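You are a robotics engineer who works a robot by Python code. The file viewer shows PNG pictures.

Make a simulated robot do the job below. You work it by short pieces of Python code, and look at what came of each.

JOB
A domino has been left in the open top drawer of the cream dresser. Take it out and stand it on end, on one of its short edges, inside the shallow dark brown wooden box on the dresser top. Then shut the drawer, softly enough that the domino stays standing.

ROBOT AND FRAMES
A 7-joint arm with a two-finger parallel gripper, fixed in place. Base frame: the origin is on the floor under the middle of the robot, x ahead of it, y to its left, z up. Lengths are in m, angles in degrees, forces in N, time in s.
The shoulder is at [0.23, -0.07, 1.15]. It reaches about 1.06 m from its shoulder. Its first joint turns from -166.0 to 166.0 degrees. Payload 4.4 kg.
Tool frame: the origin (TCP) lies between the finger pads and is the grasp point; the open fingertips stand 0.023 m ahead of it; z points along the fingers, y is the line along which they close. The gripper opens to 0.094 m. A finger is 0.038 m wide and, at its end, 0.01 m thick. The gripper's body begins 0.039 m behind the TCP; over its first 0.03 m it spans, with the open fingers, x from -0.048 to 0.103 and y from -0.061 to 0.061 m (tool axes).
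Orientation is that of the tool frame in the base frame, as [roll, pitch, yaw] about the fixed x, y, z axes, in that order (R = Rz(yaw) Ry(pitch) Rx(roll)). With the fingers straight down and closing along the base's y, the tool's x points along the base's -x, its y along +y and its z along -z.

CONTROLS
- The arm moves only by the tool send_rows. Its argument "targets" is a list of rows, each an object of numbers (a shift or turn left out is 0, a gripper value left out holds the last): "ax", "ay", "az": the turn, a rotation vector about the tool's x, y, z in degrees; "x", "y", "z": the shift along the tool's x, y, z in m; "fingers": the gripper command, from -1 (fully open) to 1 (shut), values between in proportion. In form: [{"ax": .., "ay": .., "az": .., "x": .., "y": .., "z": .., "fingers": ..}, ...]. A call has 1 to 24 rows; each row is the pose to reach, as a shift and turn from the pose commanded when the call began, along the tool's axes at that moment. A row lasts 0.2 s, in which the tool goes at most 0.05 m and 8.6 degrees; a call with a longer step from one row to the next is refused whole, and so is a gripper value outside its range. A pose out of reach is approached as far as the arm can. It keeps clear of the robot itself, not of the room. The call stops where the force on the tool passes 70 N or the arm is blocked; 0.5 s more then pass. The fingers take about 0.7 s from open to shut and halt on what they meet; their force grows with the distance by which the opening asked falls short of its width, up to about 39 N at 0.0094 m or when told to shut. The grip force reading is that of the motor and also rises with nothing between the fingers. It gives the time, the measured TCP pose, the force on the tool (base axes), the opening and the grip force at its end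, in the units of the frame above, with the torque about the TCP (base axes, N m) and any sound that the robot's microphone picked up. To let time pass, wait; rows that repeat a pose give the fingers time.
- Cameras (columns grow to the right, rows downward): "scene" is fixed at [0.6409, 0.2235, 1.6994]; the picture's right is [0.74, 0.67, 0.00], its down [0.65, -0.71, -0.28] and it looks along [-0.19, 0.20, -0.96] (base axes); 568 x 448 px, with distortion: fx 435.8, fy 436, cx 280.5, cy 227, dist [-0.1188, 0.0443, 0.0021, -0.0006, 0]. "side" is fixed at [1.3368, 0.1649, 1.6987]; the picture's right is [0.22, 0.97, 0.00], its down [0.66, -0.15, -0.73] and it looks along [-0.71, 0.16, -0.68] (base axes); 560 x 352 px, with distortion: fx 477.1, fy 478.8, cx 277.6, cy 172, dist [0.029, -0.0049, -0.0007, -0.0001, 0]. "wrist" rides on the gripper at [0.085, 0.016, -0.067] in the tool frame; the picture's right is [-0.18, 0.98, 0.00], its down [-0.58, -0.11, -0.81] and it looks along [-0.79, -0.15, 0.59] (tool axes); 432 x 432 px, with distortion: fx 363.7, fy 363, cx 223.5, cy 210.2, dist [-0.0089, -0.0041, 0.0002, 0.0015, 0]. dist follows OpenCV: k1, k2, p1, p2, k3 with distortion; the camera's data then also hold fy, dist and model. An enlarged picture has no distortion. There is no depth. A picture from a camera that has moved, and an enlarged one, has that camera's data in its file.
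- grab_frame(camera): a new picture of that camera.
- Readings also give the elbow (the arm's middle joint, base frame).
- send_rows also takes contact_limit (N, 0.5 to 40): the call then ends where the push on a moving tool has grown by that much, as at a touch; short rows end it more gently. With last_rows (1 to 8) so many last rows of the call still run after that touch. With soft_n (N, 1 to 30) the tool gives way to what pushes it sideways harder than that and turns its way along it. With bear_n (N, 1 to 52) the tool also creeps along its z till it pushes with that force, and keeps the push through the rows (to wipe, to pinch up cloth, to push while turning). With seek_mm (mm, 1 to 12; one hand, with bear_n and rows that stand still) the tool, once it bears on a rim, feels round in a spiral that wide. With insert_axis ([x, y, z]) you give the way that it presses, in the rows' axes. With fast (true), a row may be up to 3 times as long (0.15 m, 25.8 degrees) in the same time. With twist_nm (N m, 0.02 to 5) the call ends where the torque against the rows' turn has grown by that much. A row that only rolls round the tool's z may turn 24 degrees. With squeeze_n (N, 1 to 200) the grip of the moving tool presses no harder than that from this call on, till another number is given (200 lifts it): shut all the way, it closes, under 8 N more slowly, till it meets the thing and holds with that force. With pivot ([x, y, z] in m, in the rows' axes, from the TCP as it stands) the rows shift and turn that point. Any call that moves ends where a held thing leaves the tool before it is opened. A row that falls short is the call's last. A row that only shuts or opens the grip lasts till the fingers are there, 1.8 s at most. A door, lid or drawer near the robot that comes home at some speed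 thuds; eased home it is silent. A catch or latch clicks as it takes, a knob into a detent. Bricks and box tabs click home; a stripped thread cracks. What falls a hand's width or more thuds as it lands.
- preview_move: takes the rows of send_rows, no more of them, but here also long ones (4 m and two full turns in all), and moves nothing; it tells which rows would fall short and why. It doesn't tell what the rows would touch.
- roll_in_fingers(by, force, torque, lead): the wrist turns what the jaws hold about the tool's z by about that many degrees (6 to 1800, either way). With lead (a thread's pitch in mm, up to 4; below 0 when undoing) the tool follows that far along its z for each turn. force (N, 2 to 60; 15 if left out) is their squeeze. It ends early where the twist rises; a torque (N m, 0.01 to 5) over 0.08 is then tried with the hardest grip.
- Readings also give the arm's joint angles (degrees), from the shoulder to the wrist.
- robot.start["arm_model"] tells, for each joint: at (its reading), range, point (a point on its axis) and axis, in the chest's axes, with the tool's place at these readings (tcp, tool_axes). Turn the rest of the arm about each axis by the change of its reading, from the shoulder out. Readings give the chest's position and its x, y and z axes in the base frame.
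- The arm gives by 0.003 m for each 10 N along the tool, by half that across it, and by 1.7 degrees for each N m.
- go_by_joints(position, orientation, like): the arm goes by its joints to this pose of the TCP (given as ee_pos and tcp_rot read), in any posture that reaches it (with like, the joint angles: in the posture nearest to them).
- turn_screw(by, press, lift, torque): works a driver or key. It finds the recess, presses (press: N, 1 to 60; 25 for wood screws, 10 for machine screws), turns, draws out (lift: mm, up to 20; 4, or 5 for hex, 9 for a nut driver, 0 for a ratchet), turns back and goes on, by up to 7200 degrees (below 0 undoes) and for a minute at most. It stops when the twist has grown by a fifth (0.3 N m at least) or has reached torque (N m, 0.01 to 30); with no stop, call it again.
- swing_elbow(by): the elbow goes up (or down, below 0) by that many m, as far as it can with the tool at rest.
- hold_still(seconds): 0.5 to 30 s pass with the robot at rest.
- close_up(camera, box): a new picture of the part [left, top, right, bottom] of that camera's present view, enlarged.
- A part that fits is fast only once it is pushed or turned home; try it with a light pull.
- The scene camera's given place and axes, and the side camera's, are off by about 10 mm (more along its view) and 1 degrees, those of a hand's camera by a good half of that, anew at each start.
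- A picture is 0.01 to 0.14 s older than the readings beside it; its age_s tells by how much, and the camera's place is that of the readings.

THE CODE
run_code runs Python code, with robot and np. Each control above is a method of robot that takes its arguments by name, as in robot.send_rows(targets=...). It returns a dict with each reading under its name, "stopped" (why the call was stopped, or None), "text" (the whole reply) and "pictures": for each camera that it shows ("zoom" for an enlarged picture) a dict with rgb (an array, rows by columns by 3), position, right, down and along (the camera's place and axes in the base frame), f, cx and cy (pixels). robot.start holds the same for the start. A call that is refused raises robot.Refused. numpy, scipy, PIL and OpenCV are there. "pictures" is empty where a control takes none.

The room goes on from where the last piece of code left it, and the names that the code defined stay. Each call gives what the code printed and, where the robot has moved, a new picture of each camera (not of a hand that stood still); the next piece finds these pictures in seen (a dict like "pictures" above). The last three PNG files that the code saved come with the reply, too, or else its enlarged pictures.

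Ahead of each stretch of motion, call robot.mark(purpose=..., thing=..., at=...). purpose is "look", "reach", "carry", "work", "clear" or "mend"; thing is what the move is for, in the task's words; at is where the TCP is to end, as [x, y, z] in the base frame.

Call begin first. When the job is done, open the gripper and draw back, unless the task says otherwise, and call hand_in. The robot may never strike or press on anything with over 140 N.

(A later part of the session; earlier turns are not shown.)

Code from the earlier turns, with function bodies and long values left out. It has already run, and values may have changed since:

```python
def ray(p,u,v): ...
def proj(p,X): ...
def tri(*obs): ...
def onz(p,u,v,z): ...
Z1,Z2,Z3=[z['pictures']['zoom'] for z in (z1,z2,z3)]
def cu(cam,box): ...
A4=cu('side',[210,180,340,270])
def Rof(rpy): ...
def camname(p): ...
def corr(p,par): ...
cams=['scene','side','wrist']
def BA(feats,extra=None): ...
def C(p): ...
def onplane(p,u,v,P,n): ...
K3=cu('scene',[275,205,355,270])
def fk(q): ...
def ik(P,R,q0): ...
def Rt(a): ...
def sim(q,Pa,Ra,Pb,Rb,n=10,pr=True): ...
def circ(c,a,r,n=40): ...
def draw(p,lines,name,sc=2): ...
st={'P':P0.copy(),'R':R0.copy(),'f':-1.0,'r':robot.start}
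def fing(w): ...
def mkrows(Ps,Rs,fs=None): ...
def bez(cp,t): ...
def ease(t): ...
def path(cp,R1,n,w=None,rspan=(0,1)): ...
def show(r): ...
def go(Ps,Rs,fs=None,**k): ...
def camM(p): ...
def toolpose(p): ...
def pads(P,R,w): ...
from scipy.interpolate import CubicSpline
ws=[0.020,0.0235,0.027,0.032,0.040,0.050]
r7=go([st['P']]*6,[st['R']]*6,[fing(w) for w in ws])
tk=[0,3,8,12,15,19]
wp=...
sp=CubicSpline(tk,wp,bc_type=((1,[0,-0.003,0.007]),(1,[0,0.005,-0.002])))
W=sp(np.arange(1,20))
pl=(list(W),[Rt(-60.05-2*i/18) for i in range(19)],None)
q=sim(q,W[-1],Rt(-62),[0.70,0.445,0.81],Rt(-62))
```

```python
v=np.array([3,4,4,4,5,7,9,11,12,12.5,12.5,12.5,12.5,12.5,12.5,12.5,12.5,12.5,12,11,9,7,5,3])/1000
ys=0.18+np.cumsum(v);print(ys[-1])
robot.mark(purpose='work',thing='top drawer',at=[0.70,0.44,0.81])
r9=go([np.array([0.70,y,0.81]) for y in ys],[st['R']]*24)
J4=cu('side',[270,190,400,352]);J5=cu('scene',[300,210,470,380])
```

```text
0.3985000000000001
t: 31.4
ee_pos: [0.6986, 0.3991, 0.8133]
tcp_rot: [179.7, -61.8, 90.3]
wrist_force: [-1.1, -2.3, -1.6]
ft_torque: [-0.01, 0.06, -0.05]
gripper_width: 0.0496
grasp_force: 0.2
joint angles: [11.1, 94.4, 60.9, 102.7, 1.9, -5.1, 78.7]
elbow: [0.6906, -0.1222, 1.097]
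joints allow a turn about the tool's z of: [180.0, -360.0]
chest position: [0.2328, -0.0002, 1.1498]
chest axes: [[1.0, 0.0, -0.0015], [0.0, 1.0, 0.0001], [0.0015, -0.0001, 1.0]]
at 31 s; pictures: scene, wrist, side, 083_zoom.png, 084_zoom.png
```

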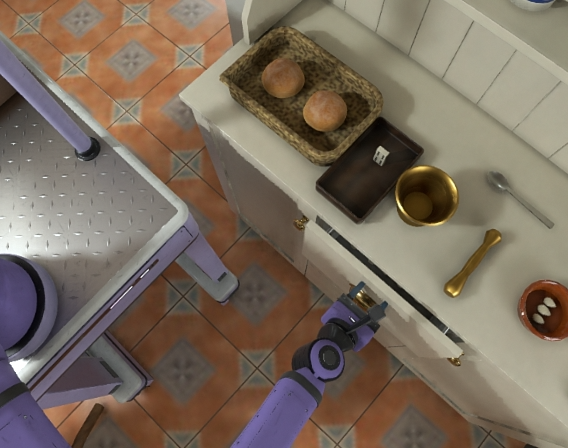

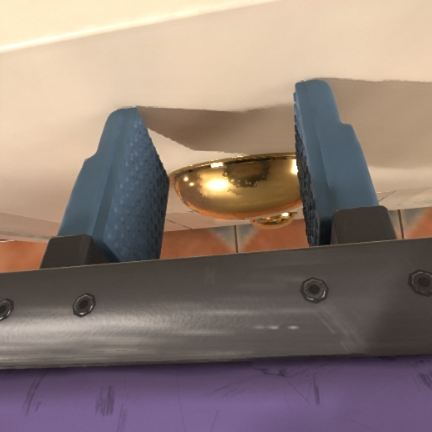

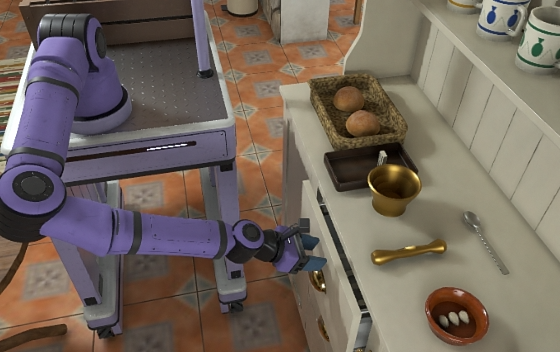

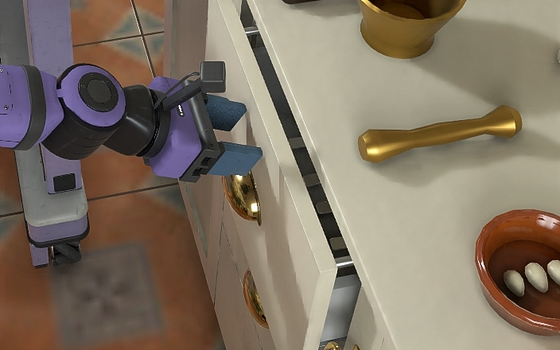

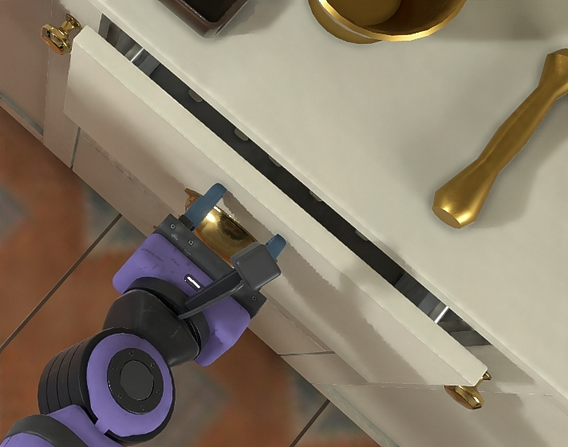

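```python
v=np.array([2,3,3.5,3.5,3.5,3,3,2.5,2.5,2,2,2]+[1.5]*12)/1000
ys=st['P'][1]+np.cumsum(v);print(ys[-1])
r10=go([np.array([0.70,y,0.81]) for y in ys],[st['R']]*24,contact_limit=8)
J6=cu('side',[270,190,400,352]);J7=cu('scene',[300,210,470,380])
```

```text
0.44900000000000007
t: 36.7
ee_pos: [0.6982, 0.443, 0.8137]
tcp_rot: [179.7, -61.9, 90.2]
wrist_force: [-1.6, -2.4, 0.6]
ft_torque: [0.04, 0.02, -0.03]
gripper_width: 0.0496
grasp_force: 0.0
joint angles: [5.9, 94.8, 61.8, 98.3, 3.4, -5.5, 79.4]
elbow: [0.6955, -0.0821, 1.0924]
joints allow a turn about the tool's z of: [180.0, -360.0]
chest position: [0.232, -0.0004, 1.1492]
chest axes: [[1.0, 0.0002, -0.0015], [-0.0002, 1.0, 0.0], [0.0015, 0.0, 1.0]]
heard: click
stopped in row 24: the force on the tool changed by as much as was asked; the commanded pose now lies on the row's line, as far along as the tool got
at 37 s; pictures: scene, wrist, side, 087_zoom.png, 088_zoom.png
```

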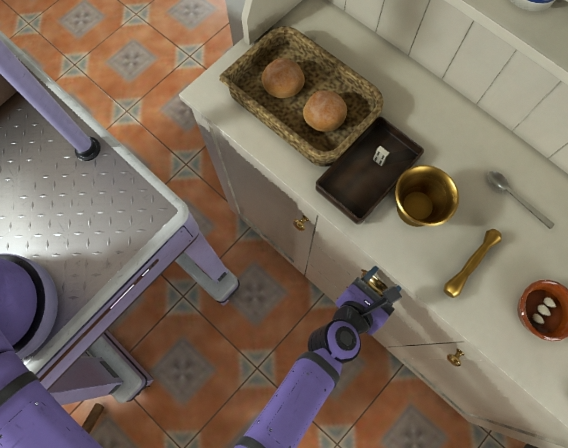

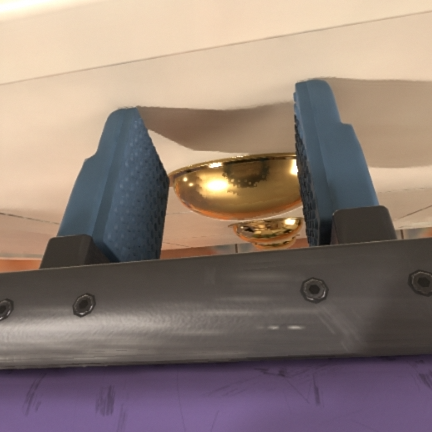

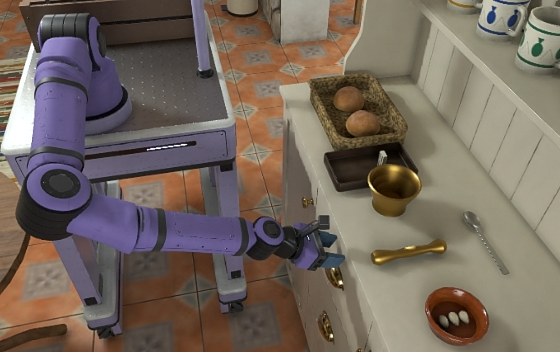

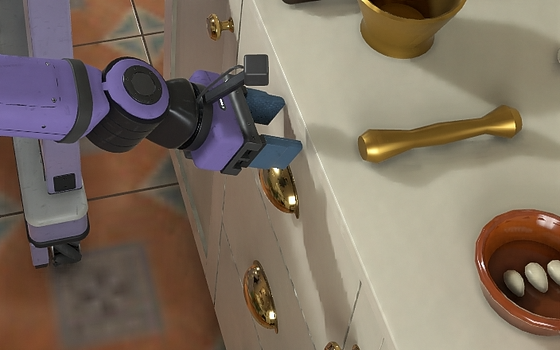

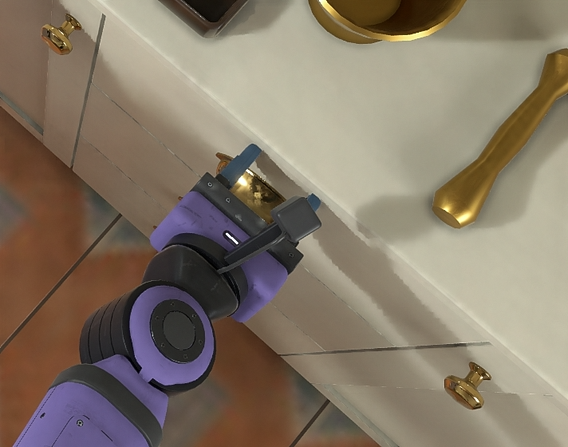

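```python
tgt=[0.70,0.32,0.84]
robot.mark(purpose='clear',thing='top drawer',at=tgt)
Ps,Rs,_=path([[0.699,0.39,0.813],tgt],st['R'],8)
fs=[st['f']+(-1-st['f'])*np.clip((i-1)/4,0,1) for i in range(8)]
r11=go(Ps,Rs,fs)
J8=cu('side',[335,125,415,190]);J9=cu('scene',[345,125,420,190]);J10=cu('scene',[290,205,470,380])
```

```text
t: 38.7
ee_pos: [0.7012, 0.322, 0.8393]
tcp_rot: [-180.0, -61.9, 90.1]
wrist_force: [0.0, -0.4, 0.0]
ft_torque: [-0.02, 0.01, -0.04]
gripper_width: 0.0943
grasp_force: 0.1
joint angles: [20.6, 90.9, 60.2, 110.7, 2.7, -3.2, 76.4]
elbow: [0.6795, -0.2005, 1.1221]
joints allow a turn about the tool's z of: [190.0, -360.0]
chest position: [0.232, -0.0006, 1.1492]
chest axes: [[1.0, 0.0001, -0.0015], [-0.0001, 1.0, 0.0002], [0.0015, -0.0002, 1.0]]
at 39 s; pictures: scene, wrist, side, 091_zoom.png, 092_zoom.png, 093_zoom.png
```

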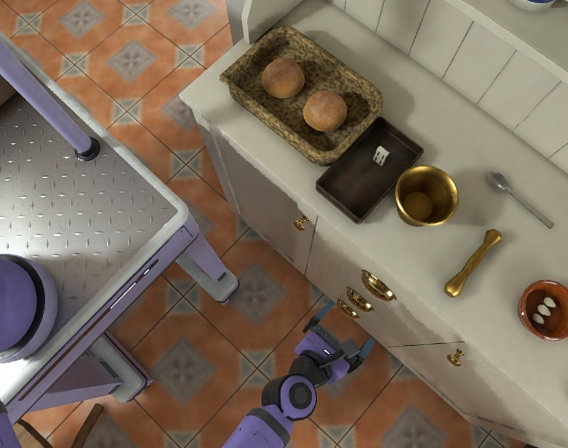

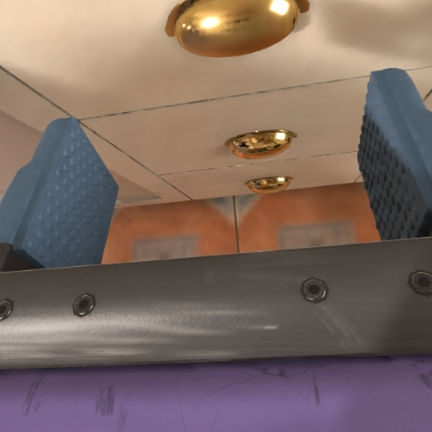

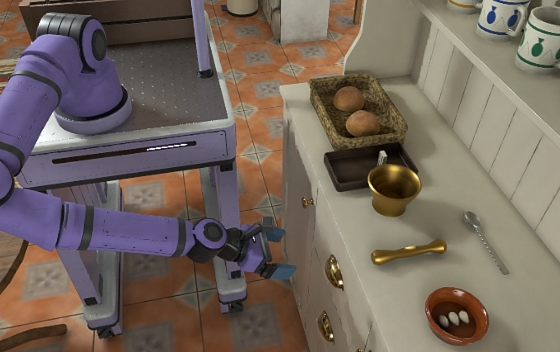

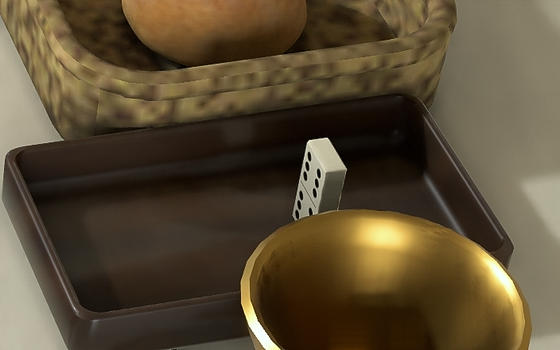

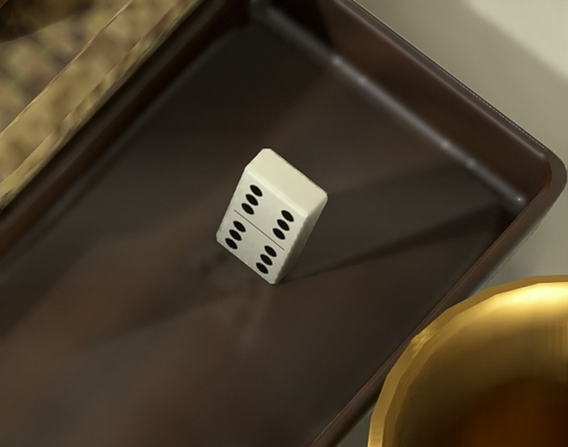

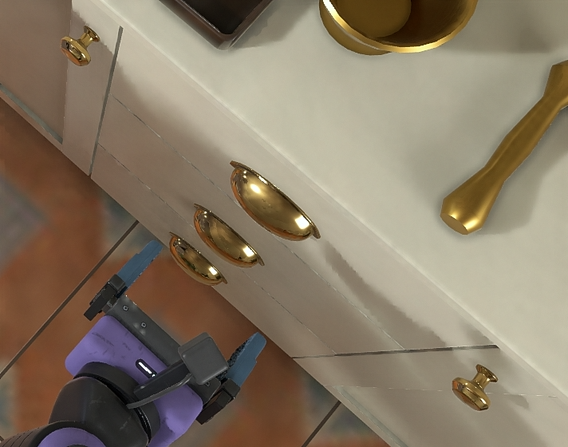

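Request:
hand_in()

```text
Handed in.
```

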